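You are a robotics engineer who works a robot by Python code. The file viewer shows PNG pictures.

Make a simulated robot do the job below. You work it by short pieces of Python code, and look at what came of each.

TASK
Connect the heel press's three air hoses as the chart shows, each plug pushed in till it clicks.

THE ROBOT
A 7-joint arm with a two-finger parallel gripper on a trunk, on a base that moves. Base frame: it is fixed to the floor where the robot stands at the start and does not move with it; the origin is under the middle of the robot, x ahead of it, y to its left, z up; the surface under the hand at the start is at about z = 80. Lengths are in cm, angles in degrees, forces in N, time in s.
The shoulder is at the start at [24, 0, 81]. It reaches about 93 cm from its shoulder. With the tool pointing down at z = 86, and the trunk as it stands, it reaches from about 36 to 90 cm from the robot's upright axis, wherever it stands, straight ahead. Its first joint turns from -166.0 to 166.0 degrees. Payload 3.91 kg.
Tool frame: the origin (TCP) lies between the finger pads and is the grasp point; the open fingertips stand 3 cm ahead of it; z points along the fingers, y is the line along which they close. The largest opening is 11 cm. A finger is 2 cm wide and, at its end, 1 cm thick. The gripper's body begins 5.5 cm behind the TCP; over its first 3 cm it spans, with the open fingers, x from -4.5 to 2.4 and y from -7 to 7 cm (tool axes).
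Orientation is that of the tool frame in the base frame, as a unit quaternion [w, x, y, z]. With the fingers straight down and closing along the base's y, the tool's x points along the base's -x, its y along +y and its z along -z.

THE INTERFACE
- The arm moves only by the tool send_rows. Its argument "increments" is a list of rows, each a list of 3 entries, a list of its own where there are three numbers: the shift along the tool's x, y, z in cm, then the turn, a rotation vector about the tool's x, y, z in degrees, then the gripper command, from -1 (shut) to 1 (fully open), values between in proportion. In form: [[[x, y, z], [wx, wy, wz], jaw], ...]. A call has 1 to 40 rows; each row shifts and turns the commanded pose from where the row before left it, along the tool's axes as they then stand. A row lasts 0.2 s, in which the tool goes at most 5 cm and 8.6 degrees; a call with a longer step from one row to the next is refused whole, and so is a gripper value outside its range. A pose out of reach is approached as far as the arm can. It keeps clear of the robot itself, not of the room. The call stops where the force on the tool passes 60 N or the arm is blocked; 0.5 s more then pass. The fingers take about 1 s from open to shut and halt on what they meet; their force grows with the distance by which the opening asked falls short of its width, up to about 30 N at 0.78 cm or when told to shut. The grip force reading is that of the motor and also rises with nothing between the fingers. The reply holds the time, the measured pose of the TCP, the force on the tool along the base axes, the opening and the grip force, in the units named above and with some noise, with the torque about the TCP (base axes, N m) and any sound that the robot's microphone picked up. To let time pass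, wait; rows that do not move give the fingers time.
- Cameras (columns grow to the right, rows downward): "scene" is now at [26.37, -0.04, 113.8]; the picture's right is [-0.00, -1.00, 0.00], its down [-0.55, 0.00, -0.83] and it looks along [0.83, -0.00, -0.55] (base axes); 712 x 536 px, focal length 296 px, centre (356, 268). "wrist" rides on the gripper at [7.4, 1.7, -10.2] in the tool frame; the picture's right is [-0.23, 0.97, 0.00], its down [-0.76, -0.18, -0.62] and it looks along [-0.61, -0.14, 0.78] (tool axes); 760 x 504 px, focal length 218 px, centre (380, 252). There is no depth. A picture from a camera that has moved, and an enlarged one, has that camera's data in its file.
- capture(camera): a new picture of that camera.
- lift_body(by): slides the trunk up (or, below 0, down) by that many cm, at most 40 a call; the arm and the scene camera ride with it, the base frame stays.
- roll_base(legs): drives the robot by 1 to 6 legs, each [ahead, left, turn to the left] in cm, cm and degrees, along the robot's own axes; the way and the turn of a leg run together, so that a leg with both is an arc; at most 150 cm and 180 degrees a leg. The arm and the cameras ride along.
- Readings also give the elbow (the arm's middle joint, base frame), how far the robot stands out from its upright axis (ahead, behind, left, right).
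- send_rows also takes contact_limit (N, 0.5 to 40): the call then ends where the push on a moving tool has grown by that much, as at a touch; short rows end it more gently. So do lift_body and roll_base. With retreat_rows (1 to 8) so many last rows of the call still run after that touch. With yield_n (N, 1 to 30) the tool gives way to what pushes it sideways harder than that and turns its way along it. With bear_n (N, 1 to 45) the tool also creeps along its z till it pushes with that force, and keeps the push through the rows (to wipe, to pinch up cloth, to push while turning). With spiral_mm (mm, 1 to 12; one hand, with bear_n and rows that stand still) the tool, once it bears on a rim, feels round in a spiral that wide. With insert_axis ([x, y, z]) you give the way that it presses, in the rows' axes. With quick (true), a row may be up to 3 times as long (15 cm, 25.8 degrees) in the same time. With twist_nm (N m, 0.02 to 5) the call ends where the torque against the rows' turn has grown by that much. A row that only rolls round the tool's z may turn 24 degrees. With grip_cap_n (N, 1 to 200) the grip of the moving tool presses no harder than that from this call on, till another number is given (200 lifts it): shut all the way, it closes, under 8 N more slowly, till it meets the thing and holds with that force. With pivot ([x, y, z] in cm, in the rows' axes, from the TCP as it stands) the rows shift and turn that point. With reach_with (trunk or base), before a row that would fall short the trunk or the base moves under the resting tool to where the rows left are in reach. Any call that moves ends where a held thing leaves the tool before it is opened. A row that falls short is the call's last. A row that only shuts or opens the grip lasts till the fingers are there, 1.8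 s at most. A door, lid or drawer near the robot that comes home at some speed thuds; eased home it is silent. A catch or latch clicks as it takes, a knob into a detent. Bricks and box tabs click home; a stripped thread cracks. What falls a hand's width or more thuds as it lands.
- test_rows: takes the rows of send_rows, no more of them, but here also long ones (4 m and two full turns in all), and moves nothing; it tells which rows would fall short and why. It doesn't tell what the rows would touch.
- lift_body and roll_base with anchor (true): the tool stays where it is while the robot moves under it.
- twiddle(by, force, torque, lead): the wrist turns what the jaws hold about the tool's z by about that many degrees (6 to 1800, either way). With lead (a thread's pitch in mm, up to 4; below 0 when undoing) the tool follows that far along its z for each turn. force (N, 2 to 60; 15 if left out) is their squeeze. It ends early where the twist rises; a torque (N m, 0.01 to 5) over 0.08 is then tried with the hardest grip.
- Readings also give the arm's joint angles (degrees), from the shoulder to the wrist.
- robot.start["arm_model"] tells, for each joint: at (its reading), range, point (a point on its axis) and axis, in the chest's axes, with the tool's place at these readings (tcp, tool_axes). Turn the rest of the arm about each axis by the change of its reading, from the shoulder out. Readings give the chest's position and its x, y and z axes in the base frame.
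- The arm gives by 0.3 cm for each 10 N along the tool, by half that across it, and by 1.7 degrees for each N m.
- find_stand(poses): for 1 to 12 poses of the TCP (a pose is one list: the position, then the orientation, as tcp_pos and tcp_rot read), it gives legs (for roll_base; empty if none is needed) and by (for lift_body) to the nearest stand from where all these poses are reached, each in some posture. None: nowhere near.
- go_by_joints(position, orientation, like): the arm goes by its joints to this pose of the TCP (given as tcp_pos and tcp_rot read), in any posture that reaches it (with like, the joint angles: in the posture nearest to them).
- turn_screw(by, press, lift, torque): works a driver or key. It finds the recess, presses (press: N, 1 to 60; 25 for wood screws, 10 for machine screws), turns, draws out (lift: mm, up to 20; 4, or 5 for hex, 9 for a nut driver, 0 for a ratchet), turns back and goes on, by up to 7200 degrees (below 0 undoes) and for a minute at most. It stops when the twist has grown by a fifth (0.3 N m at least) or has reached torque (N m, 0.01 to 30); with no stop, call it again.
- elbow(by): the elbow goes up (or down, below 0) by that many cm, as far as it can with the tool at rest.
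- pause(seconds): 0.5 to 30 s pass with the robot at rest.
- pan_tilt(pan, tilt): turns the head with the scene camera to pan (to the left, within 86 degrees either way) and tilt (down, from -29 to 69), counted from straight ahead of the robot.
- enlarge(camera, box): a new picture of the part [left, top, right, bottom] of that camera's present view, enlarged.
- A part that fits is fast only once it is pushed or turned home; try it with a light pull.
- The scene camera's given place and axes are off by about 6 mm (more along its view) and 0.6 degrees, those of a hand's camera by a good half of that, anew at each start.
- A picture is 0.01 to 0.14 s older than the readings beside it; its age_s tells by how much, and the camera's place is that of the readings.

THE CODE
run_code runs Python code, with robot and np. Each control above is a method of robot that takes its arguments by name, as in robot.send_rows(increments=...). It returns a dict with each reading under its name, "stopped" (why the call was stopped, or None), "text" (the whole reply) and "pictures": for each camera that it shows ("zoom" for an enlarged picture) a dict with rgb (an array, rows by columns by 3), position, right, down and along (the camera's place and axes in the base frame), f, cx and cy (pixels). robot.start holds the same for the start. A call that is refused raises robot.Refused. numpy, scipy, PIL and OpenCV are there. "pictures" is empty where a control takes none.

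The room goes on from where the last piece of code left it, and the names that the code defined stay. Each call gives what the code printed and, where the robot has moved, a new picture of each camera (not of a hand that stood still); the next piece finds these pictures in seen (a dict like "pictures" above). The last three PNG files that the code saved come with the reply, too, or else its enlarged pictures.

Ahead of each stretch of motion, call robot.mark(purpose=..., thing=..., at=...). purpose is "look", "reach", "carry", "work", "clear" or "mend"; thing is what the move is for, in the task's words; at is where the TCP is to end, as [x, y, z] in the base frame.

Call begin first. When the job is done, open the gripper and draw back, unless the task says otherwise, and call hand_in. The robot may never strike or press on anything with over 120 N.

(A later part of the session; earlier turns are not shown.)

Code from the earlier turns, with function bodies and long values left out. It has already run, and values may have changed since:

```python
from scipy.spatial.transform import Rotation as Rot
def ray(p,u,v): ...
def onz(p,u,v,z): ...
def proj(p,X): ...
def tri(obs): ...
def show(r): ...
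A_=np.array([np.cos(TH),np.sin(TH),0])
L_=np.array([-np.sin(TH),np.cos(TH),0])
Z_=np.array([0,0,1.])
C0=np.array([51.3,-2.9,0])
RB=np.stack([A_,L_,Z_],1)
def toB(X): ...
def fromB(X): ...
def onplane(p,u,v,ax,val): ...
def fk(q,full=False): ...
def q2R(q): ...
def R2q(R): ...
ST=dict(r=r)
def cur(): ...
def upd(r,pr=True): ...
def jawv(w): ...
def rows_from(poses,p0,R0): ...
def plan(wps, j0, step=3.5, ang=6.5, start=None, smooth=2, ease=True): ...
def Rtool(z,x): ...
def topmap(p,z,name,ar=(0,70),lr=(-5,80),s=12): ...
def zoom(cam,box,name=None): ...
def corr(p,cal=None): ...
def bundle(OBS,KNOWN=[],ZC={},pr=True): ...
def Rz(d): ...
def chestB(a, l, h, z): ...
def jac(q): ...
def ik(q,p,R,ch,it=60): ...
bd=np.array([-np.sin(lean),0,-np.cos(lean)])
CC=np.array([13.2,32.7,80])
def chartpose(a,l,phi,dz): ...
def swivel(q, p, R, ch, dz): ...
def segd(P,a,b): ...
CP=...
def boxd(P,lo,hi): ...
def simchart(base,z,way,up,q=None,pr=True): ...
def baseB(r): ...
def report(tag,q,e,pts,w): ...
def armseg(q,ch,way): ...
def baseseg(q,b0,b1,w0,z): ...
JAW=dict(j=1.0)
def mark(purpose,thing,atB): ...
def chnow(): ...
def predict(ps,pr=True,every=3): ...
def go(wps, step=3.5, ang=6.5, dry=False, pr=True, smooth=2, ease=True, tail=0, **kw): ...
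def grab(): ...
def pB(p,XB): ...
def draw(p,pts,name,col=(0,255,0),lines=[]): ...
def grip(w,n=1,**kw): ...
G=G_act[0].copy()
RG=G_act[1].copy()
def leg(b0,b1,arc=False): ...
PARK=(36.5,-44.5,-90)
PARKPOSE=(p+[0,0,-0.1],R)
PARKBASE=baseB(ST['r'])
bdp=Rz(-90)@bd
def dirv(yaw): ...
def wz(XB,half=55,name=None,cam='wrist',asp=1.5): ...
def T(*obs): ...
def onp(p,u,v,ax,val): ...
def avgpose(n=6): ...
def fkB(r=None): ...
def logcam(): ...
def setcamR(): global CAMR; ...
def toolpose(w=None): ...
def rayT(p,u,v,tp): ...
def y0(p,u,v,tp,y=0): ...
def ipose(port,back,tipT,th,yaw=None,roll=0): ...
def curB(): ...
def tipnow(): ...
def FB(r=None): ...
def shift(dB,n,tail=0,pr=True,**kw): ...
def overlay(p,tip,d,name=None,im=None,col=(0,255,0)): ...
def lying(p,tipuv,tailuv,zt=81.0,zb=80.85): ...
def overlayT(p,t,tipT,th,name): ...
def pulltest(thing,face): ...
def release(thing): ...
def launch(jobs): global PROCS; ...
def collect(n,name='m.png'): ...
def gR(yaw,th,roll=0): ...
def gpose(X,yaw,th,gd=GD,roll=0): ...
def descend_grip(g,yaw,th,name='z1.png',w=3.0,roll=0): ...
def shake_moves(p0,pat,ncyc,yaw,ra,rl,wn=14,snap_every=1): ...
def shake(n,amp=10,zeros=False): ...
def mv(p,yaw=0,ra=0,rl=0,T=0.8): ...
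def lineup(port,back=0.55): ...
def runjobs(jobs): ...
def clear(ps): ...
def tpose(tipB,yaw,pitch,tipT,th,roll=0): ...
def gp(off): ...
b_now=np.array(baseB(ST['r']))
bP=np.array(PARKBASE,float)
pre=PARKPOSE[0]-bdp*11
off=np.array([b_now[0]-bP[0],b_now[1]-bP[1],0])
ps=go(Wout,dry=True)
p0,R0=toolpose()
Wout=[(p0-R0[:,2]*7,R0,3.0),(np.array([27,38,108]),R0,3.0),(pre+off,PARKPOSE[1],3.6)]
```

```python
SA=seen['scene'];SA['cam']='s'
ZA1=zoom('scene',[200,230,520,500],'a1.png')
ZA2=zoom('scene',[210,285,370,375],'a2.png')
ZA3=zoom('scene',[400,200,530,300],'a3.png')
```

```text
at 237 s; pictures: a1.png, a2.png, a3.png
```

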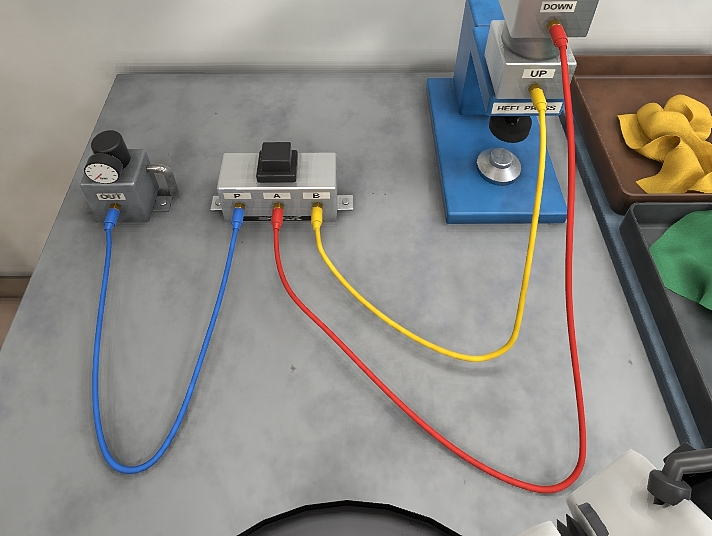

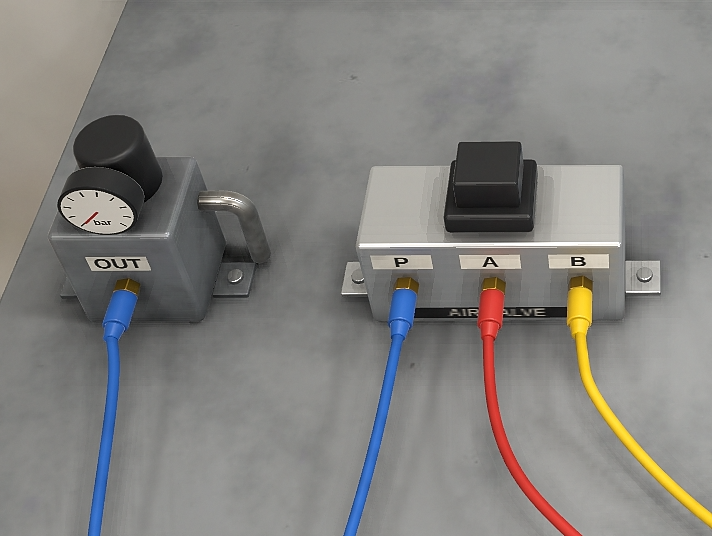

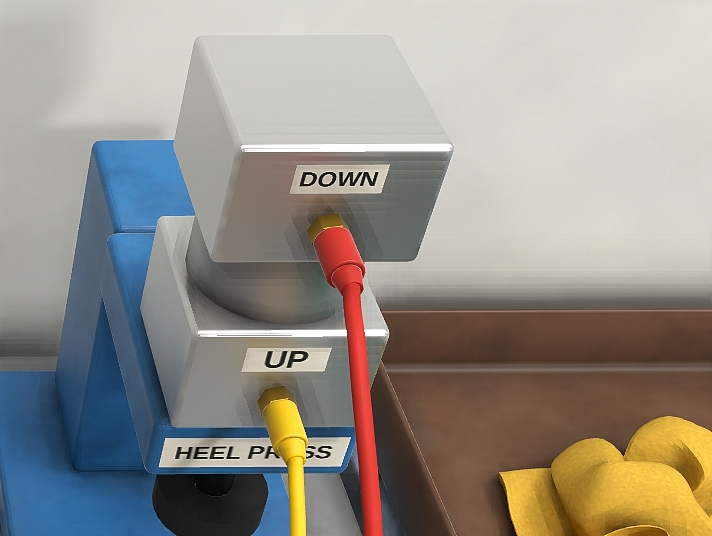

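```python
topmap(corr(ZA1),80.4,'tA.png',(-5,45),(0,72),11)
b_now=baseB(ST['r']);lg=leg(b_now,PARKBASE,True);print(b_now,lg)
mark('reach','chart stand',pre)
r=upd(robot.roll_base(legs=[lg]));print(baseB(r),toolpose())
```

```text
(np.float64(-35.713743671003186), np.float64(33.47781224933731), 0.10000000000000142) [-0.7220017710213326, -72.44876350887931, 0.3999999999999986]
stopped None
clock: 243.3
tcp_pos: [45.53, -64.47, 128.75]
tcp_rot: [0.183, 0.361, 0.909, 0.097]
ft_force: [0.0, 1.1, 0.8]
wrist_torque: [-0.01, 0.01, 0.0]
grip_width: 3.54
grasp_force: 0.1
joint angles: [69.8, 107.0, -58.7, 91.1, 116.5, -96.3, 36.1]
elbow: [7.61, -56.98, 128.58]
trunk travel left (down, up): [-67.9, 0.4]
robot x, y, heading: [-1.68, -8.66, -40.5]
stands out: [74.9, 34.0, 34.0, 37.3]
chest position: [8.91, -17.84, 116.35]
chest axes: [[0.7592, -0.6509, 0.0001], [0.6509, 0.7592, -0.0006], [0.0003, 0.0005, 1.0]]
head pan, tilt: [0.0, 41.9]
tcpB [ 36.39 -50.   128.75] elbowB [  2.99 -69.46 128.58]
(np.float64(-35.93172812475751), np.float64(-39.35694238591852), 0.8999999999999986) (array([ 36.39, -49.97, 128.84]), array([[-0.96, -0.01,  0.27],
       [ 0.07,  0.95,  0.3 ],
       [-0.26,  0.31, -0.91]]))
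at 243 s; pictures: scene, wrist, tA.png
```

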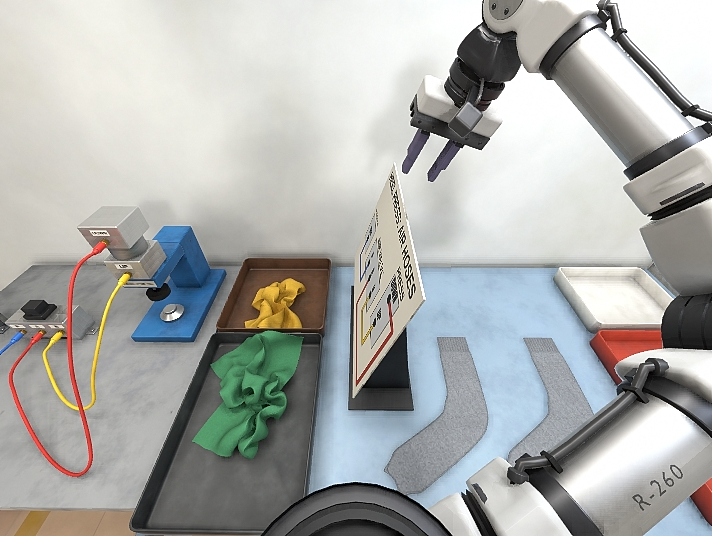

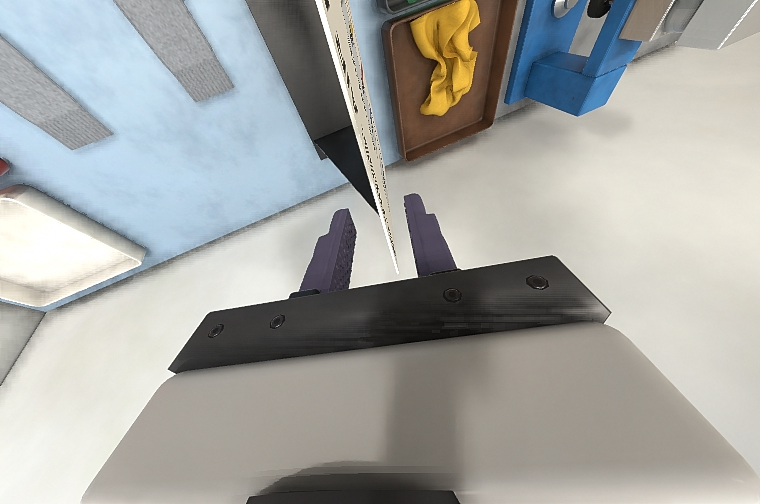

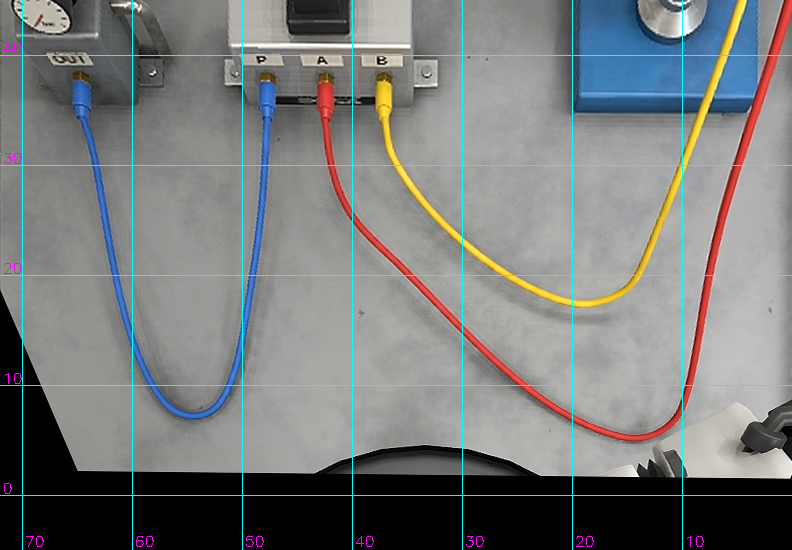

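```python
SB=seen['scene'];SB['cam']='s';WB=seen['wrist'];WB['cam']='w'
ZB1=zoom('scene',[0,215,200,500],'b1.png')
ZB2=zoom('scene',[270,150,520,430],None)
def colmask(p,c):
    im=p['rgb'].astype(int);R_,G_,B_=im[...,0],im[...,1],im[...,2]
    if c=='r': return (R_>140)&(R_-G_>80)&(R_-B_>80)
    if c=='y': return (R_>160)&(G_>130)&(R_-B_>90)&(G_-B_>80)
    if c=='b': return (B_>140)&(B_-R_>80)
from scipy import ndimage as ndi
def carve(c,ar,lr,zr,s=0.4):
    A,L,Z=np.meshgrid(np.arange(*ar,s),np.arange(*lr,s),np.arange(*zr,s),indexing='ij');P=np.stack([A,L,Z],-1).reshape(-1,3)
    ok=np.ones(len(P),bool)
    for p in(ZA1,ZB1):
        q=corr(p);X=C0+P[:,:1]*A_+P[:,1:2]*L_+P[:,2:]*Z_-np.array(q['position']);w=X@q['along']
        u=(q['cx']+q['f']*(X@q['right'])/w).astype(int);v=(q['cy']+q['f']*(X@q['down'])/w).astype(int)
        m=ndi.binary_dilation(colmask(p,c),iterations=2);H,W=m.shape
        ins=(u>=0)&(u<W)&(v>=0)&(v<H);o=np.zeros(len(P),bool);o[ins]=m[v[ins],u[ins]];ok&=o
    return P[ok]
HR=carve('r',(-3,38),(3,46),(79.5,113));HY=carve('y',(5,38),(3,42),(79.5,104))
for nm,Hh in(('red',HR),('yel',HY)):
    print(nm)
    for a in range(0,36,2):
        s=Hh[(Hh[:,0]>=a)&(Hh[:,0]<a+2)]
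        if len(s):
            lab=ndi.label(np.histogramdd(s[:,1:],bins=[np.arange(0,48,1.),np.arange(79,115,1.)])[0]>0,np.ones((3,3)))[0]
            ids=lab[(s[:,1]).astype(int),(s[:,2]-79).astype(int)]
            print(a,[s[ids==k].mean(0).round(1).tolist() for k in np.unique(ids)])
Pw=(CP-CC)@Rz(-90).T+[36.5,-44.5,80]
draw(ZB2,Pw[::1],'b2.png');draw(WB,Pw,'b3.png')
```

```text
red
4 [[5.3, 14.2, 82.5]]
6 [[7.0, 11.2, 83.0], [7.0, 13.8, 93.2], [6.9, 19.4, 80.4]]
8 [[9.1, 11.1, 85.7], [9.0, 14.6, 97.1], [9.0, 23.1, 80.6]]
10 [[11.0, 11.5, 88.2], [10.9, 15.2, 100.2], [11.0, 26.0, 81.2]]
12 [[13.0, 12.0, 91.1], [12.9, 15.6, 103.0], [13.0, 28.6, 81.9]]
14 [[15.0, 12.6, 93.9], [15.0, 15.3, 104.3], [15.0, 30.8, 82.7]]
16 [[17.0, 12.9, 96.7], [17.1, 14.9, 105.0], [17.0, 33.0, 83.3]]
18 [[19.0, 12.9, 99.4], [18.8, 14.4, 105.4], [19.0, 35.2, 83.8]]
20 [[21.0, 12.9, 101.9], [21.0, 37.4, 84.0]]
22 [[23.0, 12.8, 104.3], [23.0, 39.2, 84.1]]
24 [[24.9, 12.8, 106.3], [25.0, 40.4, 84.1]]
26 [[27.0, 12.8, 108.2], [27.0, 41.2, 83.9]]
28 [[29.0, 12.8, 109.7], [28.9, 41.6, 83.7]]
30 [[30.9, 12.7, 110.6], [31.1, 41.8, 83.9]]
32 [[33.0, 12.4, 111.0], [33.1, 41.8, 84.0]]
34 [[35.2, 11.9, 111.0], [34.5, 42.2, 83.6]]
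yel
14 [[15.4, 18.0, 88.0]]
16 [[17.0, 20.0, 82.9], [17.0, 17.0, 96.5]]
18 [[19.0, 15.3, 88.5], [18.8, 16.7, 100.2], [18.8, 25.0, 81.9]]
20 [[21.0, 14.8, 91.3], [21.1, 16.0, 101.5], [21.0, 28.5, 82.2]]
22 [[23.4, 6.6, 103.9], [23.0, 14.2, 93.5], [22.3, 15.7, 101.7], [23.0, 31.0, 82.3]]
24 [[25.0, 13.8, 95.5], [25.0, 33.1, 82.6]]
26 [[27.0, 13.3, 97.5], [26.9, 34.9, 83.2]]
28 [[29.1, 12.9, 99.3], [28.9, 36.3, 83.9]]
30 [[31.0, 12.5, 100.5], [31.1, 36.7, 84.2]]
32 [[32.9, 12.3, 101.4], [33.1, 36.9, 84.1]]
34 [[35.2, 11.9, 102.0], [34.6, 37.2, 83.7]]
at 243 s; pictures: b1.png, b2.png, b3.png
```

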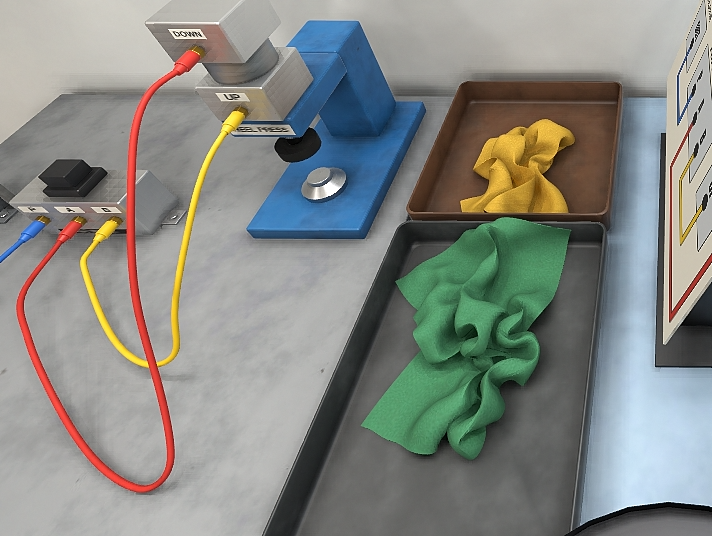

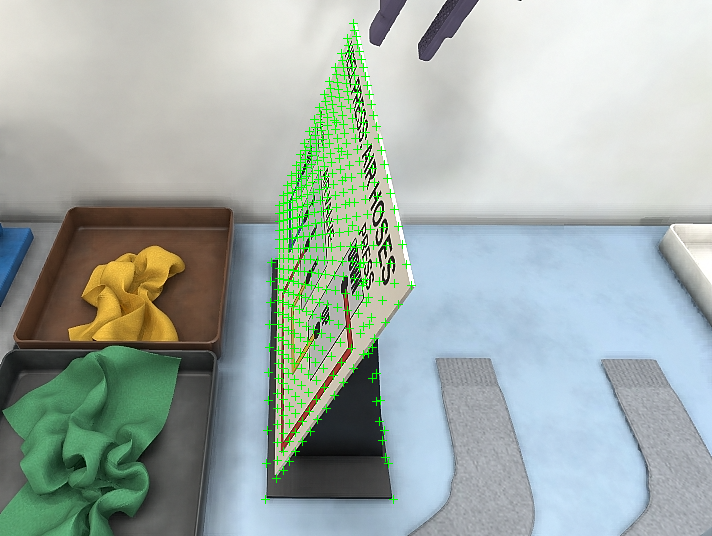

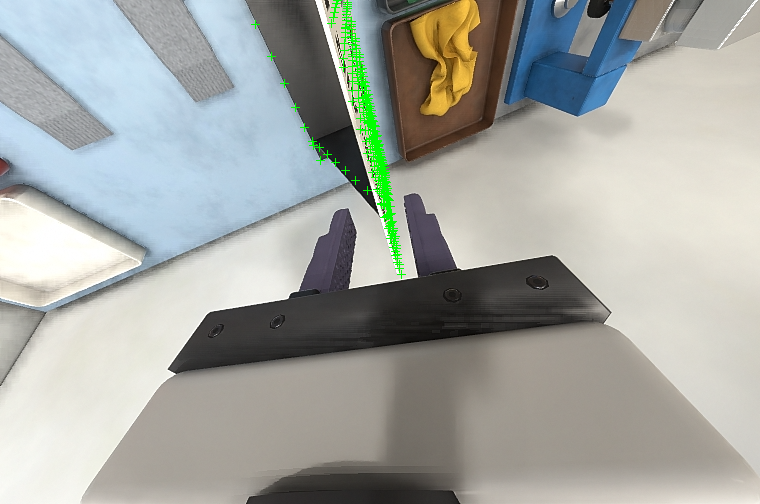

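```python
def poly(P,n=6):
    P=np.array(P,float);return np.concatenate([P[i]+(P[i+1]-P[i])*np.linspace(0,1,n,endpoint=False)[:,None] for i in range(len(P)-1)]+[P[-1:]])
REDP=poly([(35,42,84),(29,41.6,83.7),(25,40.4,84.1),(21,37.4,84),(17,33,83.3),(13,28.6,81.9),(9,23.1,80.6),(6.9,19.4,80.4),(5,14.5,80.6),(7,11.2,83),(11,11.5,88.2),(17,12.9,96.7),(25,12.8,106.3),(31,12.7,110.6),(35,12,111)])
BLUP=poly([(35,47,84),(20,48.3,82),(15,49.7,81),(10,51.2,80.5),(7,54.5,80.4),(9,58,80.4),(15,60,81),(35,63,84)])
YELP=poly([(35,37,84),(27,34.9,83.2),(21,28.5,82.2),(17,22,82),(16,18.5,83),(19,15.3,88.5),(27,13.3,97.5),(35,12,102)])
HOS=np.concatenate([REDP,BLUP,YELP])
from scipy.spatial import cKDTree
KH=cKDTree(HOS)
print(np.unique(CP[:,2].round(0)))
# dense plate too
aa,ll=np.meshgrid(np.linspace(-7.4,7.4,12),np.linspace(-19,19,30));PL=np.stack([aa.ravel(),ll.ravel(),0*aa.ravel()],1)+CC
CP2=np.concatenate([CP,PL])
def chk(q,w,ch):
    p_,R_=chartpose(*w);q,e,pts=ik(q,p_,R_,ch)
    Pw=(CP2-CC)@Rz(w[2]).T+[w[0],w[1],80+w[3]]
    return q,[e,segd(Pw,pts[1],pts[3]),segd(Pw,pts[3],pts[5]),segd(Pw,pts[1]-[0,0,60],pts[1]+[0,0,10]),KH.query(Pw)[0].min(),boxd(Pw,[35,4,80],[62,21,117]),boxd(Pw,[-4,-32,80],[65,-1,88])],pts
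def simcarry(way1,bases,way2,pr=True):
    q=np.array(ST['r']['joint angles']);b=np.array(baseB(ST['r']));z=116.4;ch=chestB(*b,z)
    for t in np.linspace(0,1,5)[1:]:
        p_,R_=chartpose(*PARK,0);q,e,pts=ik(q,p_-bdp*11*(1-t),R_,ch)
    out=[];w=np.array(list(PARK)+[0.])
    def arm(q,w,way,ch):
        for w1 in way:
            w1=np.array(w1,float)
            for t in np.linspace(0,1,9)[1:]:
                ww=w*(1-t)+w1*t;q,c,pts=chk(q,ww,ch);out.append(c)
                if pr and t in(.5,1): print('arm ',ww.round(0),q.round(0),np.round(c,0),pts[3].round(0))
            w=w1
        return q,w
    q,w=arm(q,w,way1,ch)
    rel=Rz(-b[2])@np.array([w[0]-b[0],w[1]-b[1],0]);rp=w[2]-b[2]
    for b1 in bases:
        lg=leg(b,b1,True);bb=np.array(b,float)
        for k in range(10):
            d=Rz(bb[2]+lg[2]/20)@np.array([lg[0],lg[1],0])/10;bb=bb+[d[0],d[1],lg[2]/10]
            c_=Rz(bb[2])@rel+[bb[0],bb[1],0];w=np.array([c_[0],c_[1],rp+bb[2],w[3]]);ch=chestB(*bb,z);q,c,pts=chk(q,w,ch);out.append(c)
            if pr and k%2==1: print('base',w.round(0),bb.round(0),np.round(c,0))
        b=np.array(b1,float)
    q,w=arm(q,w,way2,ch)
    return q
print('err ua fa sh hose press tray')
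q=simcarry([(36.5,-44.5,-90,9),(30,-42,-65,12),(17,-37,-20,13)],[(-55,-22,4),(-55,18,8)],[(-1,30,-14,4),(-1,30,-14,0),(11.5,31,0,0)])
```

```text
[ 80.  84.  89.  90.  92.  93.  94.  96.  97.  98. 100. 101. 102. 104.
 106. 108. 110. 112. 114. 116. 117. 119.]
err ua fa sh hose press tray
arm  [ 36. -44. -90.   4.] [ 71. 103. -63. 101. 113. -90.  41.] [ 0. 21. 17. 27. 49. 41.  5.] [  3. -71. 126.]
arm  [ 36. -44. -90.   9.] [ 69. 107. -60.  95. 116. -94.  41.] [ 0. 21. 16. 27. 49. 41.  5.] [  4. -69. 128.]
arm  [ 33. -43. -78.  10.] [ 69. 106. -56.  96. 120. -98.  32.] [ 0. 17. 13. 23. 48. 36.  2.] [  4. -69. 128.]
arm  [ 30. -42. -65.  12.] [  67.  105.  -53.   96.  124. -103.   24.] [ 0. 14. 10. 21. 41. 31.  4.] [  4. -69. 128.]
arm  [ 24. -40. -42.  12.] [  65.  102.  -48.  101.  132. -109.   13.] [ 0. 10.  6. 20. 32. 24.  4.] [  6. -69. 126.]
arm  [ 17. -37. -20.  13.] [  60.  101.  -44.  106.  140. -113.    6.] [ 0.  8.  3. 19. 28. 24.  5.] [  8. -68. 126.]
base [ 13. -33. -19.  13.] [-40. -36.   2.] [ 0.  8.  3. 19. 24. 23.  5.]
base [  9. -29. -19.  13.] [-43. -32.   2.] [ 0.  8.  3. 19. 21. 21.  5.]
base [  6. -25. -18.  13.] [-47. -29.   3.] [ 0.  8.  3. 19. 18. 21.  5.]
base [  2. -21. -18.  13.] [-51. -25.   3.] [ 0.  8.  3. 19. 15. 22.  5.]
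base [ -2. -17. -17.  13.] [-55. -22.   4.] [ 0.  8.  3. 19. 13. 25.  5.]
base [ -2.  -8. -16.  13.] [-55. -14.   5.] [ 0.  8.  3. 19.  5. 25.  5.]
base [ -2.   1. -15.  13.] [-55.  -6.   6.] [ 0.  8.  3. 19.  5. 25.  5.]
base [ -2.   9. -14.  13.] [-55.   2.   6.] [ 0.  8.  3. 19.  7. 26.  5.]
base [ -2.  18. -14.  13.] [-55.  10.   7.] [ 0.  8.  3. 19.  9. 28.  5.]
base [ -3.  27. -13.  13.] [-55.  18.   8.] [ 0.  8.  3. 19. 10. 31.  9.]
arm  [ -2.  28. -13.   8.] [  60.   97.  -48.  111.  136. -109.    6.] [ 0.  9.  4. 19.  7. 30.  9.] [ -7.  -5. 123.]
arm  [ -1.  30. -14.   4.] [  59.   93.  -52.  115.  131. -106.    6.] [ 0. 11.  6. 20.  4. 30. 11.] [ -7.  -5. 121.]
arm  [ -1.  30. -14.   2.] [  60.   91.  -54.  117.  129. -105.    5.] [ 0. 11.  6. 20.  3. 30. 11.] [ -7.  -5. 119.]
arm  [ -1.  30. -14.   0.] [  61.   89.  -56.  119.  127. -104.    5.] [ 0. 12.  7. 20.  2. 30. 11.] [ -7.  -6. 118.]
arm  [ 5. 30. -7.  0.] [  54.   90.  -58.  106.  123. -109.   -8.] [ 0. 14.  7. 28.  1. 23. 11.] [ -4.  -2. 118.]
arm  [12. 31.  0.  0.] [  46.   92.  -61.   91.  118. -114.  -21.] [ 0. 17. 10. 35.  0. 16. 11.] [ -1.   2. 119.]
at 243 s; pictures: none, as the robot has not moved
```

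```python
print('err ua fa sh hose press tray')
q=simcarry([(36.5,-44.5,-90,8),(35,-42,-80,11),(30,-33,-58,12)],[(-56,-42,30),(-54,-12,36)],[(0,30,-20,4),(0,30,-20,0),(11.5,31,0,0)])
print()
q=simcarry([(36.5,-44.5,-90,8),(35,-40,-76,11),(24,-18,-40,12)],[(-57,-32,10),(-54,2,18)],[(0,30,-20,4),(0,30,-20,0),(11.5,31,0,0)])
```

```text
err ua fa sh hose press tray
arm  [ 36. -44. -90.   4.] [ 71. 102. -63. 101. 112. -90.  41.] [ 0. 21. 17. 27. 49. 41.  5.] [  3. -71. 126.]
arm  [ 36. -44. -90.   8.] [ 69. 106. -60.  96. 115. -93.  41.] [ 0. 21. 16. 27. 49. 41.  5.] [  3. -70. 128.]
arm  [ 36. -43. -85.  10.] [ 68. 106. -59.  95. 117. -95.  37.] [ 0. 20. 15. 26. 49. 38.  3.] [  4. -69. 128.]
arm  [ 35. -42. -80.  11.] [ 66. 107. -57.  93. 119. -97.  34.] [ 0. 19. 14. 25. 47. 35.  3.] [  5. -68. 129.]
arm  [ 32. -38. -69.  12.] [ 62. 107. -56.  96. 122. -98.  31.] [ 0. 17. 13. 22. 39. 28.  4.] [  7. -67. 129.]
arm  [ 30. -33. -58.  12.] [ 58. 107. -54.  97. 125. -99.  27.] [ 0. 15. 12. 21. 30. 21.  4.] [  9. -66. 129.]
base [ 25. -26. -52.  12.] [-40. -39.   7.] [ 0. 15. 12. 21. 20. 12.  4.]
base [ 19. -20. -46.  12.] [-44. -39.  13.] [ 0. 15. 12. 21. 13.  6.  4.]
base [ 13. -14. -41.  12.] [-48. -40.  18.] [ 0. 15. 12. 21.  7.  9.  4.]
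base [  6.  -9. -35.  12.] [-52. -41.  24.] [ 0. 15. 12. 21.  2. 12.  4.]
base [ -1.  -4. -29.  12.] [-56. -42.  30.] [ 0. 15. 12. 21.  3. 21.  4.]
base [ -2.   3. -28.  12.] [-55. -36.  31.] [ 0. 15. 12. 21.  2. 21.  4.]
base [ -2.  10. -26.  12.] [-55. -30.  32.] [ 0. 15. 12. 21.  5. 22.  4.]
base [ -2.  17. -25.  12.] [-54. -24.  34.] [ 0. 15. 12. 21.  8. 25.  4.]
base [ -3.  24. -24.  12.] [-54. -18.  35.] [ 0. 15. 12. 21. 11. 29.  6.]
base [ -4.  31. -23.  12.] [-54. -12.  36.] [ 0. 15. 12. 21. 12. 32. 12.]
arm  [ -2.  31. -21.   8.] [ 59. 103. -57.  99. 122. -98.  23.] [ 0. 16. 12. 22.  9. 30. 11.] [ -1.  -9. 126.]
arm  [  0.  30. -20.   4.] [ 60.  99. -60. 101. 119. -97.  19.] [ 0. 16. 11. 24.  4. 29. 11.] [ -1.  -9. 124.]
arm  [  0.  30. -20.   2.] [ 61.  97. -62. 103. 117. -95.  19.] [ 0. 17. 12. 24.  3. 29. 11.] [ -1. -10. 123.]
arm  [  0.  30. -20.   0.] [ 61.  95. -63. 105. 116. -94.  19.] [ 0. 17. 12. 24.  3. 29. 11.] [ -1. -10. 121.]
arm  [  6.  30. -10.   0.] [  55.   95.  -65.   89.  115. -100.    1.] [ 0. 16.  9. 32.  0. 23. 12.] [  0.  -7. 121.]
arm  [12. 31.  0.  0.] [  47.   97.  -67.   70.  113. -107.  -18.] [ 0. 18. 10. 40.  0. 16. 11.] [  1.  -2. 122.]

arm  [ 36. -44. -90.   4.] [ 71. 102. -63. 101. 112. -90.  41.] [ 0. 21. 17. 27. 49. 41.  5.] [  3. -71. 126.]
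arm  [ 36. -44. -90.   8.] [ 69. 106. -60.  96. 115. -93.  41.] [ 0. 21. 16. 27. 49. 41.  5.] [  3. -70. 128.]
arm  [ 36. -42. -83.  10.] [ 67. 106. -59.  95. 117. -95.  37.] [ 0. 20. 15. 26. 48. 37.  2.] [  5. -69. 128.]
arm  [ 35. -40. -76.  11.] [ 63. 107. -58.  93. 120. -97.  32.] [ 0. 18. 14. 25. 44. 32.  3.] [  6. -68. 129.]
arm  [ 30. -29. -58.  12.] [ 54. 108. -56.  99. 125. -96.  32.] [ 0. 16. 14. 21. 26. 17.  4.] [ 10. -64. 130.]
arm  [ 24. -18. -40.  12.] [ 40. 111. -56. 100. 129. -94.  29.] [ 0. 16. 14. 20. 10.  3.  4.] [ 15. -57. 131.]
base [ 19. -14. -38.  12.] [-40. -38.   3.] [ 0. 16. 14. 20.  8.  4.  4.]
base [ 14. -11. -36.  12.] [-44. -36.   5.] [ 0. 16. 14. 20.  3.  5.  4.]
base [  9.  -8. -35.  12.] [-48. -35.   6.] [ 0. 16. 14. 20.  0.  9.  4.]
base [  4.  -4. -33.  12.] [-53. -33.   8.] [ 0. 16. 14. 20.  1. 14.  4.]
base [ -1.  -1. -31.  12.] [-57. -32.  10.] [ 0. 16. 14. 20.  1. 20.  4.]
base [ -1.   7. -29.  12.] [-56. -25.  12.] [ 0. 16. 14. 20.  3. 20.  4.]
base [ -1.  15. -28.  12.] [-55. -18.  13.] [ 0. 16. 14. 20.  6. 22.  4.]
base [ -2.  23. -26.  12.] [-55. -12.  15.] [ 0. 16. 14. 20. 10. 27.  6.]
base [ -2.  32. -24.  12.] [-54.  -5.  16.] [ 0. 16. 14. 20. 12. 31. 13.]
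base [ -3.  40. -23.  12.] [-54.   2.  18.] [ 0. 16. 14. 20. 11. 35. 21.]
arm  [ -1.  35. -21.   8.] [ 48. 105. -56. 107. 127. -95.  25.] [ 0. 14. 13. 18.  7. 32. 16.] [  0.  -5. 127.]
arm  [  0.  30. -20.   4.] [ 55.  98. -57. 112. 125. -96.  19.] [ 0. 14. 11. 18.  4. 29. 11.] [ -1.  -9. 124.]
arm  [  0.  30. -20.   2.] [ 55.  97. -58. 114. 123. -95.  19.] [ 0. 14. 12. 18.  3. 29. 11.] [ -1. -10. 122.]
arm  [  0.  30. -20.   0.] [ 56.  95. -60. 116. 122. -94.  19.] [ 0. 14. 12. 18.  3. 29. 11.] [ -1. -10. 121.]
arm  [  6.  30. -10.   0.] [  50.   94.  -63.  102.  120. -100.    2.] [ 0. 16.  9. 27.  0. 23. 12.] [  1.  -7. 121.]
arm  [12. 31.  0.  0.] [  42.   95.  -65.   86.  118. -107.  -15.] [ 0. 17.  9. 35.  0. 16. 11.] [  3.  -2. 121.]
at 243 s; pictures: none, as the robot has not moved
```

```python
def walk(name,o,d=0):
    if isinstance(o,dict):
        if 'rgb' in o and 'along' in o: yield name,o
        elif d<3:
            for k,v in list(o.items()): yield from walk(name+'.'+str(k),v,d+1)
    elif isinstance(o,(list,tuple)) and d<2 and len(o)<30:
        for i,v in enumerate(o): yield from walk(name+'[%d]'%i,v,d+1)
for k,v in list(globals().items()):
    if k.startswith('_'): continue
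    for n,p in walk(k,v):
        al=RB.T@np.array(p['along']);hd=np.degrees(np.arctan2(al[1],al[0]))
        if p['f']<300 and abs(hd)>45: print(n,p['rgb'].shape,toB(p['position']).round(0),round(hd),round(np.degrees(np.arcsin(al[2]))))
print('err ua fa sh hose press tray')
q=simcarry([(36.5,-44.5,-90,8),(35,-42,-80,12),(30,-34,-58,13)],[(-60,-43,28),(-51,-17,41)],[(0,30,-19,4),(0,30,-19,0),(11.5,31,0,0)])
```

```text
S1 (536, 712, 3) [-22. -14. 144.] 46 -45
S2 (536, 712, 3) [-22. -14. 144.] 46 -45
W3 (504, 760, 3) [ 19.  23. 134.] 93 -37
W4 (504, 760, 3) [ 17.  22. 126.] 93 -37
W5 (504, 760, 3) [  8.   1. 138.] 84 -37
c.pictures.wrist (504, 760, 3) [31. 27. 90.] -100 -32
err ua fa sh hose press tray
arm  [ 36. -44. -90.   4.] [ 71. 102. -63. 101. 112. -90.  41.] [ 0. 21. 17. 27. 49. 41.  5.] [  3. -71. 126.]
arm  [ 36. -44. -90.   8.] [ 69. 106. -60.  96. 115. -93.  41.] [ 0. 21. 16. 27. 49. 41.  5.] [  3. -70. 128.]
arm  [ 36. -43. -85.  10.] [ 68. 107. -58.  94. 117. -95.  37.] [ 0. 20. 15. 26. 49. 38.  3.] [  4. -69. 129.]
arm  [ 35. -42. -80.  12.] [ 65. 108. -57.  92. 120. -98.  34.] [ 0. 19. 14. 25. 47. 35.  4.] [  5. -68. 129.]
arm  [ 32. -38. -69.  12.] [ 62. 108. -55.  94. 123. -99.  30.] [ 0. 17. 13. 22. 40. 28.  4.] [  7. -67. 129.]
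arm  [ 30. -34. -58.  13.] [  58.  108.  -54.   95.  126. -101.   26.] [ 0. 15. 11. 21. 31. 22.  5.] [  9. -66. 129.]
base [ 24. -28. -53.  13.] [-41. -39.   6.] [ 0. 15. 11. 21. 22. 14.  5.]
base [ 18. -22. -47.  13.] [-46. -39.  12.] [ 0. 15. 11. 21. 16.  9.  5.]
base [ 11. -17. -42.  13.] [-51. -40.  17.] [ 0. 15. 11. 21. 10. 11.  5.]
base [  4. -12. -36.  13.] [-55. -41.  23.] [ 0. 15. 11. 21.  6. 15.  5.]
base [ -4.  -8. -31.  13.] [-60. -43.  28.] [ 0. 15. 11. 21.  7. 23.  5.]
base [ -3.  -1. -28.  13.] [-58. -38.  31.] [ 0. 15. 11. 21.  2. 23.  5.]
base [ -3.   7. -26.  13.] [-56. -33.  33.] [ 0. 15. 11. 21.  5. 23.  5.]
base [ -3.  14. -23.  13.] [-54. -28.  36.] [ 0. 15. 11. 21.  8. 25.  5.]
base [ -3.  22. -21.  13.] [-52. -22.  38.] [ 0. 15. 11. 21. 11. 29.  6.]
base [ -4.  30. -18.  13.] [-51. -17.  41.] [ 0. 15. 11. 21. 13. 32. 11.]
arm  [ -2.  30. -18.   8.] [ 59. 104. -57.  98. 122. -98.  24.] [ 0. 16. 12. 22.  9. 30. 10.] [  1.  -9. 127.]
arm  [  0.  30. -19.   4.] [ 60. 100. -61. 100. 118. -95.  22.] [ 0. 17. 12. 24.  4. 29. 11.] [  1. -10. 124.]
arm  [  0.  30. -19.   2.] [ 61.  98. -62. 102. 116. -94.  22.] [ 0. 17. 13. 24.  3. 29. 11.] [  1. -10. 123.]
arm  [  0.  30. -19.   0.] [ 62.  96. -64. 104. 115. -93.  22.] [ 0. 18. 13. 24.  2. 29. 11.] [  2. -11. 122.]
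arm  [  6.  30. -10.   0.] [ 56.  96. -65.  89. 114. -99.   4.] [ 0. 17.  9. 31.  1. 23. 12.] [  2.  -7. 121.]
arm  [12. 31.  0.  0.] [  49.   97.  -67.   71.  113. -105.  -15.] [ 0. 17. 10. 39.  0. 16. 11.] [  3.  -3. 122.]
at 243 s; pictures: none, as the robot has not moved
```

```python
ZW=zoom('wrist',[260,0,500,290],'w1.png')
print(ZW['rgb'].shape)
top=CP[CP[:,2]>119];print(top[[0,-1]],len(top))
tp=(top-CC)@Rz(-90).T+[36.5,-44.5,80]
draw(ZW,tp,'w2.png')
q=simcarry([(36.5,-44.5,-90,8),(35,-42,-80,13),(30,-34,-59,16)],[(-61,-39,28),(-50,-17,42)],[(0,30,-19,4),(0,30,-19,0),(11.5,31,0,0)])
```

```text
(504, 760, 3)
[[ 16.2  11.4 119.4]
 [ 16.2  54.  119.4]] 23
arm  [ 36. -44. -90.   4.] [ 71. 102. -63. 101. 112. -90.  41.] [ 0. 21. 17. 27. 49. 41.  5.] [  3. -71. 126.]
arm  [ 36. -44. -90.   8.] [ 69. 106. -60.  96. 115. -93.  41.] [ 0. 21. 16. 27. 49. 41.  5.] [  3. -70. 128.]
arm  [ 36. -43. -85.  10.] [ 67. 107. -58.  94. 118. -96.  37.] [ 0. 20. 15. 26. 49. 38.  3.] [  4. -69. 129.]
arm  [ 35. -42. -80.  13.] [ 65. 109. -56.  90. 120. -99.  34.] [ 0. 18. 14. 25. 47. 35.  5.] [  5. -68. 130.]
arm  [ 32. -38. -70.  14.] [  61.  110.  -54.   91.  124. -101.   30.] [ 0. 16. 12. 22. 39. 28.  6.] [  7. -66. 131.]
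arm  [ 30. -34. -59.  16.] [  57.  111.  -52.   91.  127. -103.   27.] [ 0. 15. 11. 21. 31. 22.  8.] [  9. -65. 131.]
base [ 24. -27. -54.  16.] [-41. -38.   6.] [ 0. 15. 11. 21. 22. 13.  8.]
base [ 18. -20. -48.  16.] [-46. -38.  12.] [ 0. 15. 11. 21. 14.  8.  8.]
base [ 11. -14. -43.  16.] [-51. -38.  17.] [ 0. 15. 11. 21.  8. 11.  8.]
base [  3.  -9. -37.  16.] [-56. -38.  23.] [ 0. 15. 11. 21.  5. 14.  8.]
base [ -5.  -4. -32.  16.] [-61. -39.  28.] [ 0. 15. 11. 21.  6. 23.  8.]
base [ -4.   3. -29.  16.] [-58. -35.  31.] [ 0. 15. 11. 21.  5. 23.  8.]
base [ -3.  10. -26.  16.] [-56. -31.  34.] [ 0. 15. 11. 21.  8. 23.  8.]
base [ -3.  17. -24.  16.] [-54. -26.  36.] [ 0. 15. 11. 21. 11. 26.  8.]
base [ -3.  23. -21.  16.] [-52. -22.  39.] [ 0. 15. 11. 21. 13. 29.  9.]
base [ -4.  30. -18.  16.] [-50. -17.  42.] [ 0. 15. 11. 21. 15. 32. 14.]
arm  [ -2.  30. -18.  10.] [ 60. 105. -56.  97. 123. -99.  25.] [ 0. 16. 12. 22. 10. 31. 11.] [  1.  -8. 128.]
arm  [  0.  30. -19.   4.] [ 62.  99. -60. 102. 118. -95.  23.] [ 0. 17. 12. 23.  4. 29. 11.] [  2. -10. 124.]
arm  [  0.  30. -19.   2.] [ 62.  98. -62. 104. 117. -94.  23.] [ 0. 17. 13. 23.  3. 29. 11.] [  2. -10. 123.]
arm  [  0.  30. -19.   0.] [ 63.  96. -63. 106. 115. -93.  23.] [ 0. 17. 13. 23.  2. 29. 11.] [  2. -11. 122.]
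arm  [  6.  30. -10.   0.] [ 58.  95. -65.  91. 114. -99.   5.] [ 0. 17.  9. 31.  1. 23. 12.] [  3.  -8. 121.]
arm  [12. 31.  0.  0.] [  51.   97.  -66.   73.  113. -105.  -14.] [ 0. 17. 10. 39.  0. 16. 11.] [  4.  -3. 122.]
at 243 s; pictures: w1.png, w2.png
```

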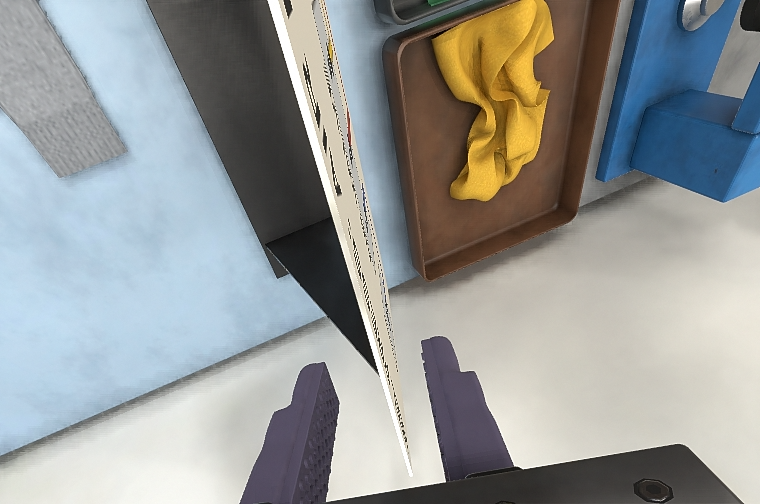

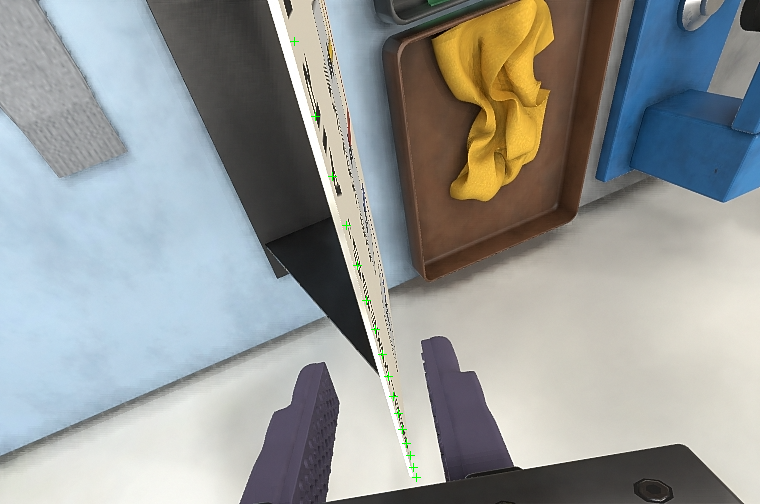

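```python
im=ZW['rgb'].astype(int)
for v in(5,60,120,180,240,380,420,460,472):
    u0=int(274+(v/476)*(411-274));row=im[v,u0-14:u0+15];w=np.where(row.min(1)>238)[0]
    if len(w): print(v,w.min()+u0-14,w.max()+u0-14,onp(ZW,w.mean()+u0-14+0.5,v+0.5,2,119.2))
print('far corner',onp(ZW,411.5,475,2,119.2))
print('plate corner',onp(ZW,277,278,2,80.4))
for nm,(u,v) in dict(near_top=(413,286),far_top=(353,22),pl_fl=(267,497),pl_fr=(391,498)).items(): print(nm,onp(ZB2,u,v,2,119.2 if 'top' in nm else 80.2))
print('far top tri',T((ZW,411.5,475),(ZB2,353,22)))
print(chartpose(*PARK,0)[0],PARKPOSE[0], 'top mid of model', PARKPOSE[0]-bdp*1.2)
```

```text
5 269 279 [ 27.93 -47.76 119.2 ]
60 286 294 [ 29.17 -47.77 119.2 ]
120 304 311 [ 30.78 -47.77 119.2 ]
180 322 335 [ 32.77 -47.72 119.2 ]
380 381 385 [ 44.63 -47.81 119.2 ]
420 393 397 [ 49.03 -47.79 119.2 ]
460 405 408 [ 54.84 -47.81 119.2 ]
472 408 411 [ 56.93 -47.86 119.2 ]
far corner [ 57.47 -47.79 119.2 ]
plate corner [ 55.34 -51.76  80.4 ]
near_top [ 15.28 -47.68 119.2 ]
far_top [ 58.6  -47.61 119.2 ]
pl_fl [ 17.59 -37.31  80.2 ]
pl_fr [ 17.54 -51.62  80.2 ]
far top tri (array([ 57.66, -47.64, 119.35]), [0.26, 0.26])
[ 36.37 -47.19 118.17] [ 36.29 -47.3  118.04] top mid of model [ 36.29 -47.66 119.19]
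at 243 s; pictures: none, as the robot has not moved
```

```python
PG=np.array([36.32,-47.4,118.08]);RPG=chartpose(*PARK,0)[1]
mark('reach','chart stand',PG)
r=go([(PG-bdp*4,RPG,3.0),(PG,RPG,2.4)],step=2.5)
print(toolpose(),FB())
ZW2=zoom('wrist',[300,130,460,290],'w1.png')
```

```text
stopped None
clock: 245.4
tcp_pos: [47.22, -62.63, 117.89]
tcp_rot: [0.183, 0.366, 0.908, 0.096]
ft_force: [0.9, 0.1, 0.6]
wrist_torque: [0.03, 0.02, 0.0]
grip_width: 2.42
grasp_force: 0.1
joint angles: [72.2, 98.2, -66.0, 105.3, 108.6, -86.9, 41.5]
elbow: [5.53, -58.45, 123.18]
joints allow a turn about the tool's z of: [130.0, -210.0]
trunk travel left (down, up): [-67.9, 0.4]
robot x, y, heading: [-1.7, -8.68, -40.5]
stands out: [74.9, 34.0, 34.0, 39.3]
chest position: [8.9, -17.85, 116.57]
chest axes: [[0.7591, -0.6509, 0.0], [0.6509, 0.7591, 0.0], [0.0, 0.0, 1.0]]
head pan, tilt: [0.0, 41.9]
tcpB [ 36.44 -47.5  117.89] elbowB [  2.4  -71.94 123.18]
(array([ 36.28, -47.58, 118.11]), array([[-0.96, -0.  ,  0.28],
       [ 0.08,  0.95,  0.3 ],
       [-0.26,  0.31, -0.91]])) [0.61 0.67 0.6 ]
at 245 s; pictures: scene, wrist, w1.png
```

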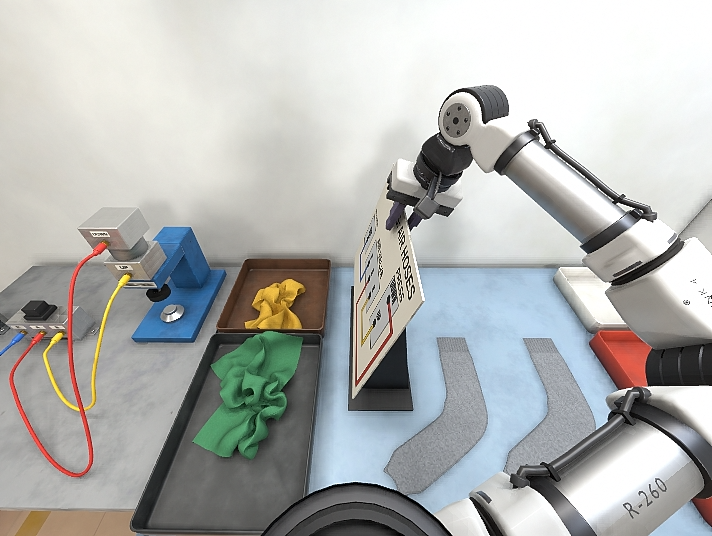

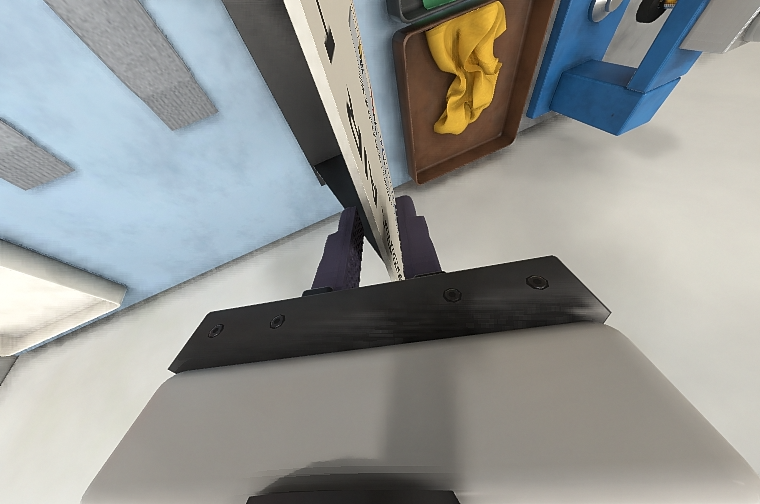

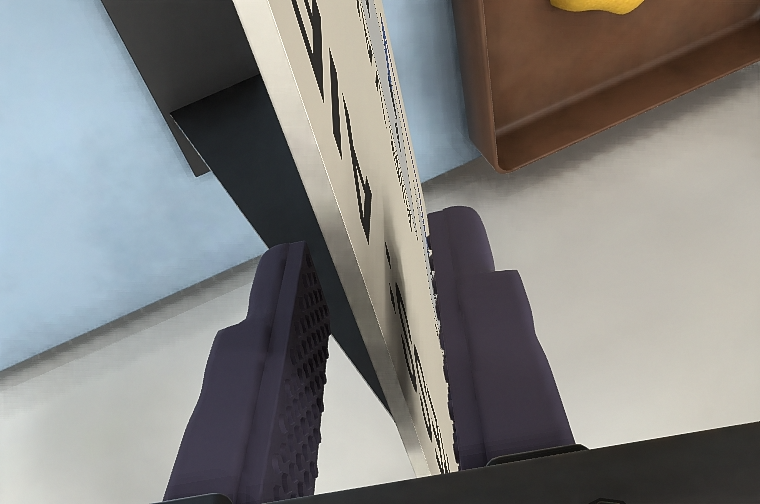

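```python
pT,RT=toolpose()
ys=[]
for (u,v) in[(254,1),(331,220),(390,385),(426,473)]:
    X=onp(ZW2,u,v,2,119.2);ys.append((RT.T@(X-pT))[1]);print(X,RT.T@(X-pT))
print(np.mean(ys))
```

```text
[ 29.5  -47.77 119.2 ] [ 6.22  0.17 -2.91]
[ 32.2  -47.79 119.2 ] [ 3.63  0.14 -2.18]
[ 35.85 -47.82 119.2 ] [ 0.11  0.11 -1.18]
[ 39.14 -47.75 119.2 ] [-3.04  0.17 -0.26]
0.1444472350422259
at 245 s; pictures: none, as the robot has not moved
```

```python
JAW['j']=-1.0
r=upd(robot.send_rows(increments=[[[0,0,0],[0,0,0],-1.0]]),False);print(r['grip_width'],r['grasp_force'],FB())
pG2,RG2=toolpose();print(pG2)
ZG2=zoom('wrist',[200,0,500,290],'w0.png')
assert 0.15<r['grip_width']<0.6
# grip offset relative to the chart model for this second grip
DG=Rz(90)@(pG2-chartpose(36.45,-44.6,-90,0)[0]);print('DG',DG)
def cpose(a,l,phi,dz):
    p,R=chartpose(a,l,phi,dz);return p+Rz(phi)@DG,R
way=[(36.45,-44.6,-90,8),(35,-42,-80,13),(30,-34,-59,16)]
mark('carry','chart stand',cpose(11.5,31,0,0)[0])
r=go([cpose(*w) for w in way],step=2.2,ang=4)
print(FB())
ZG3=zoom('wrist',[200,0,500,290],'w1.png')
```

```text
0.31 29.8 [-0.16  0.78  0.5 ]
[ 36.31 -47.5  117.98]
DG [ 0.21 -0.01 -0.19]
stopped None
clock: 249.9
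tcp_pos: [50.91, -51.09, 133.88]
tcp_rot: [0.154, 0.114, 0.972, 0.14]
ft_force: [0.3, 0.7, -6.3]
wrist_torque: [-0.19, 0.01, -0.01]
grip_width: 0.31
grasp_force: 30.0
joint angles: [56.6, 110.4, -52.1, 91.4, 126.6, -102.5, 27.3]
elbow: [15.13, -57.29, 130.97]
joints allow a turn about the tool's z of: [150.0, -200.0]
trunk travel left (down, up): [-67.9, 0.4]
robot x, y, heading: [-1.7, -8.68, -40.5]
stands out: [71.6, 34.0, 34.0, 34.0]
chest position: [8.99, -17.98, 116.34]
chest axes: [[0.7591, -0.651, -0.0004], [0.651, 0.7591, 0.0], [0.0003, -0.0003, 1.0]]
head pan, tilt: [0.0, 41.9]
tcpB [ 31.58 -36.41 133.88] elbowB [  8.84 -64.72 130.97]
[-0.24  0.72 -6.3 ]
at 250 s; pictures: scene, wrist, w0.png, w1.png
```

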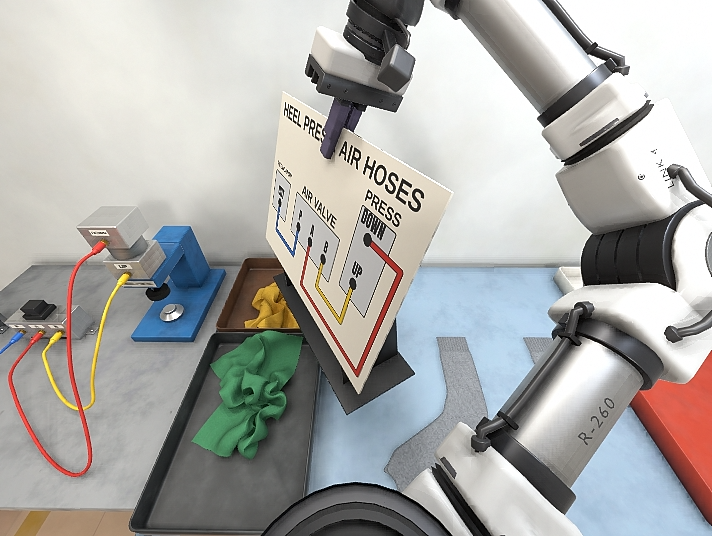

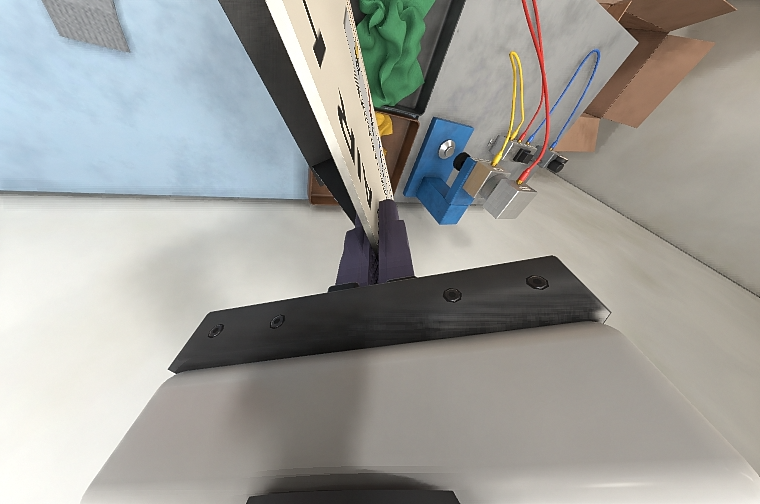

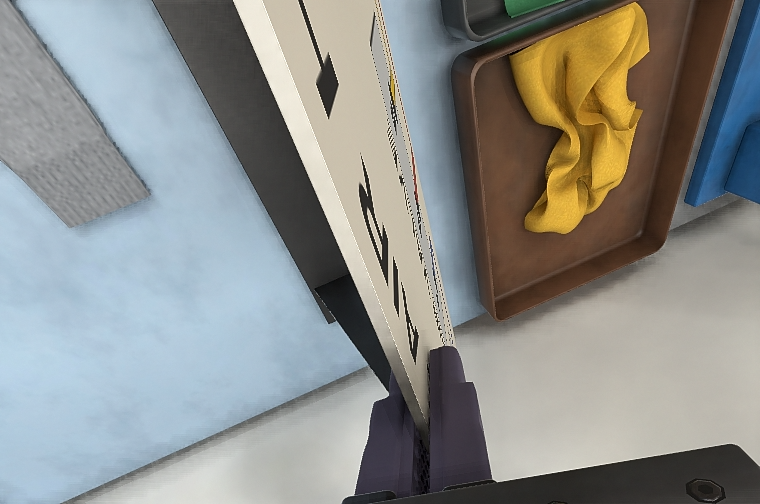

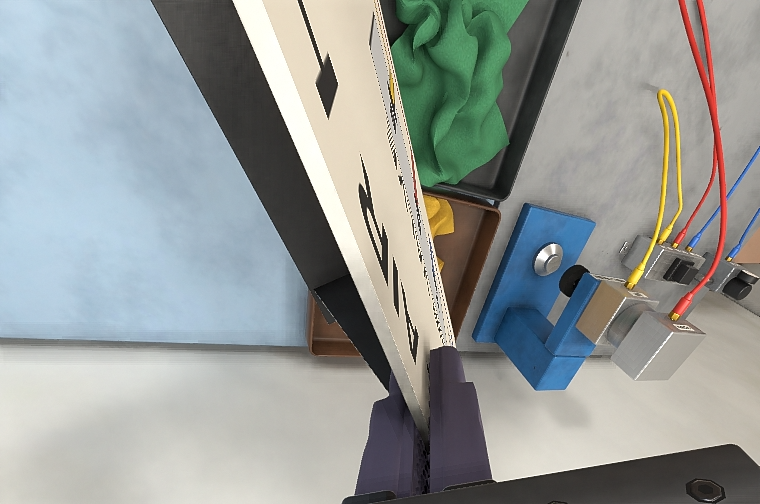

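```python
b0=baseB(ST['r']);b1=(-61,-39,28);b2=(-50,-17,42)
lgs=[leg(b0,b1,True),leg(b1,b2,True)];print(lgs)
r=upd(robot.roll_base(legs=lgs));print(baseB(r))
def chartnow():
    p,R=toolpose();D=R@RG.T;phi=np.degrees(np.arctan2(D[1,0],D[0,0]));c=p-cpose(0,0,phi,0)[0]
    return np.array([c[0],c[1],phi,c[2]]),np.degrees(Rot.from_matrix(Rz(-phi)@D).as_rotvec())
print(chartnow())
```

```text
[[-24.40427011887003, 6.6901428049667535, 27.1], [21.683255472116528, 11.7411910492457, 14.0]]
stopped None
clock: 253.5
tcp_pos: [69.8, 20.44, 133.85]
tcp_rot: [0.094, -0.236, 0.949, 0.184]
ft_force: [0.3, -0.5, -6.6]
wrist_torque: [-0.19, -0.06, 0.01]
grip_width: 0.31
grasp_force: 29.6
joint angles: [56.5, 110.5, -52.2, 91.4, 126.6, -102.5, 27.3]
elbow: [47.54, -7.91, 131.12]
trunk travel left (down, up): [-67.8, 0.4]
robot x, y, heading: [2.45, 17.05, 0.9]
stands out: [71.7, 34.0, 34.0, 34.0]
chest position: [16.39, 17.63, 116.26]
chest axes: [[0.9999, 0.0138, -0.0009], [-0.0138, 0.9999, -0.0003], [0.0008, 0.0003, 1.0]]
head pan, tilt: [0.0, 41.9]
tcpB [ -1.56  29.74 133.85] elbowB [  0.49  -6.24 131.12]
(np.float64(-49.8360974646548), np.float64(-17.34036878193272), 42.3)
(array([ -4.52,  30.63, -18.08,  15.89]), array([ 0.09, -0.06,  0.  ]))
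at 254 s; pictures: scene, wrist
```

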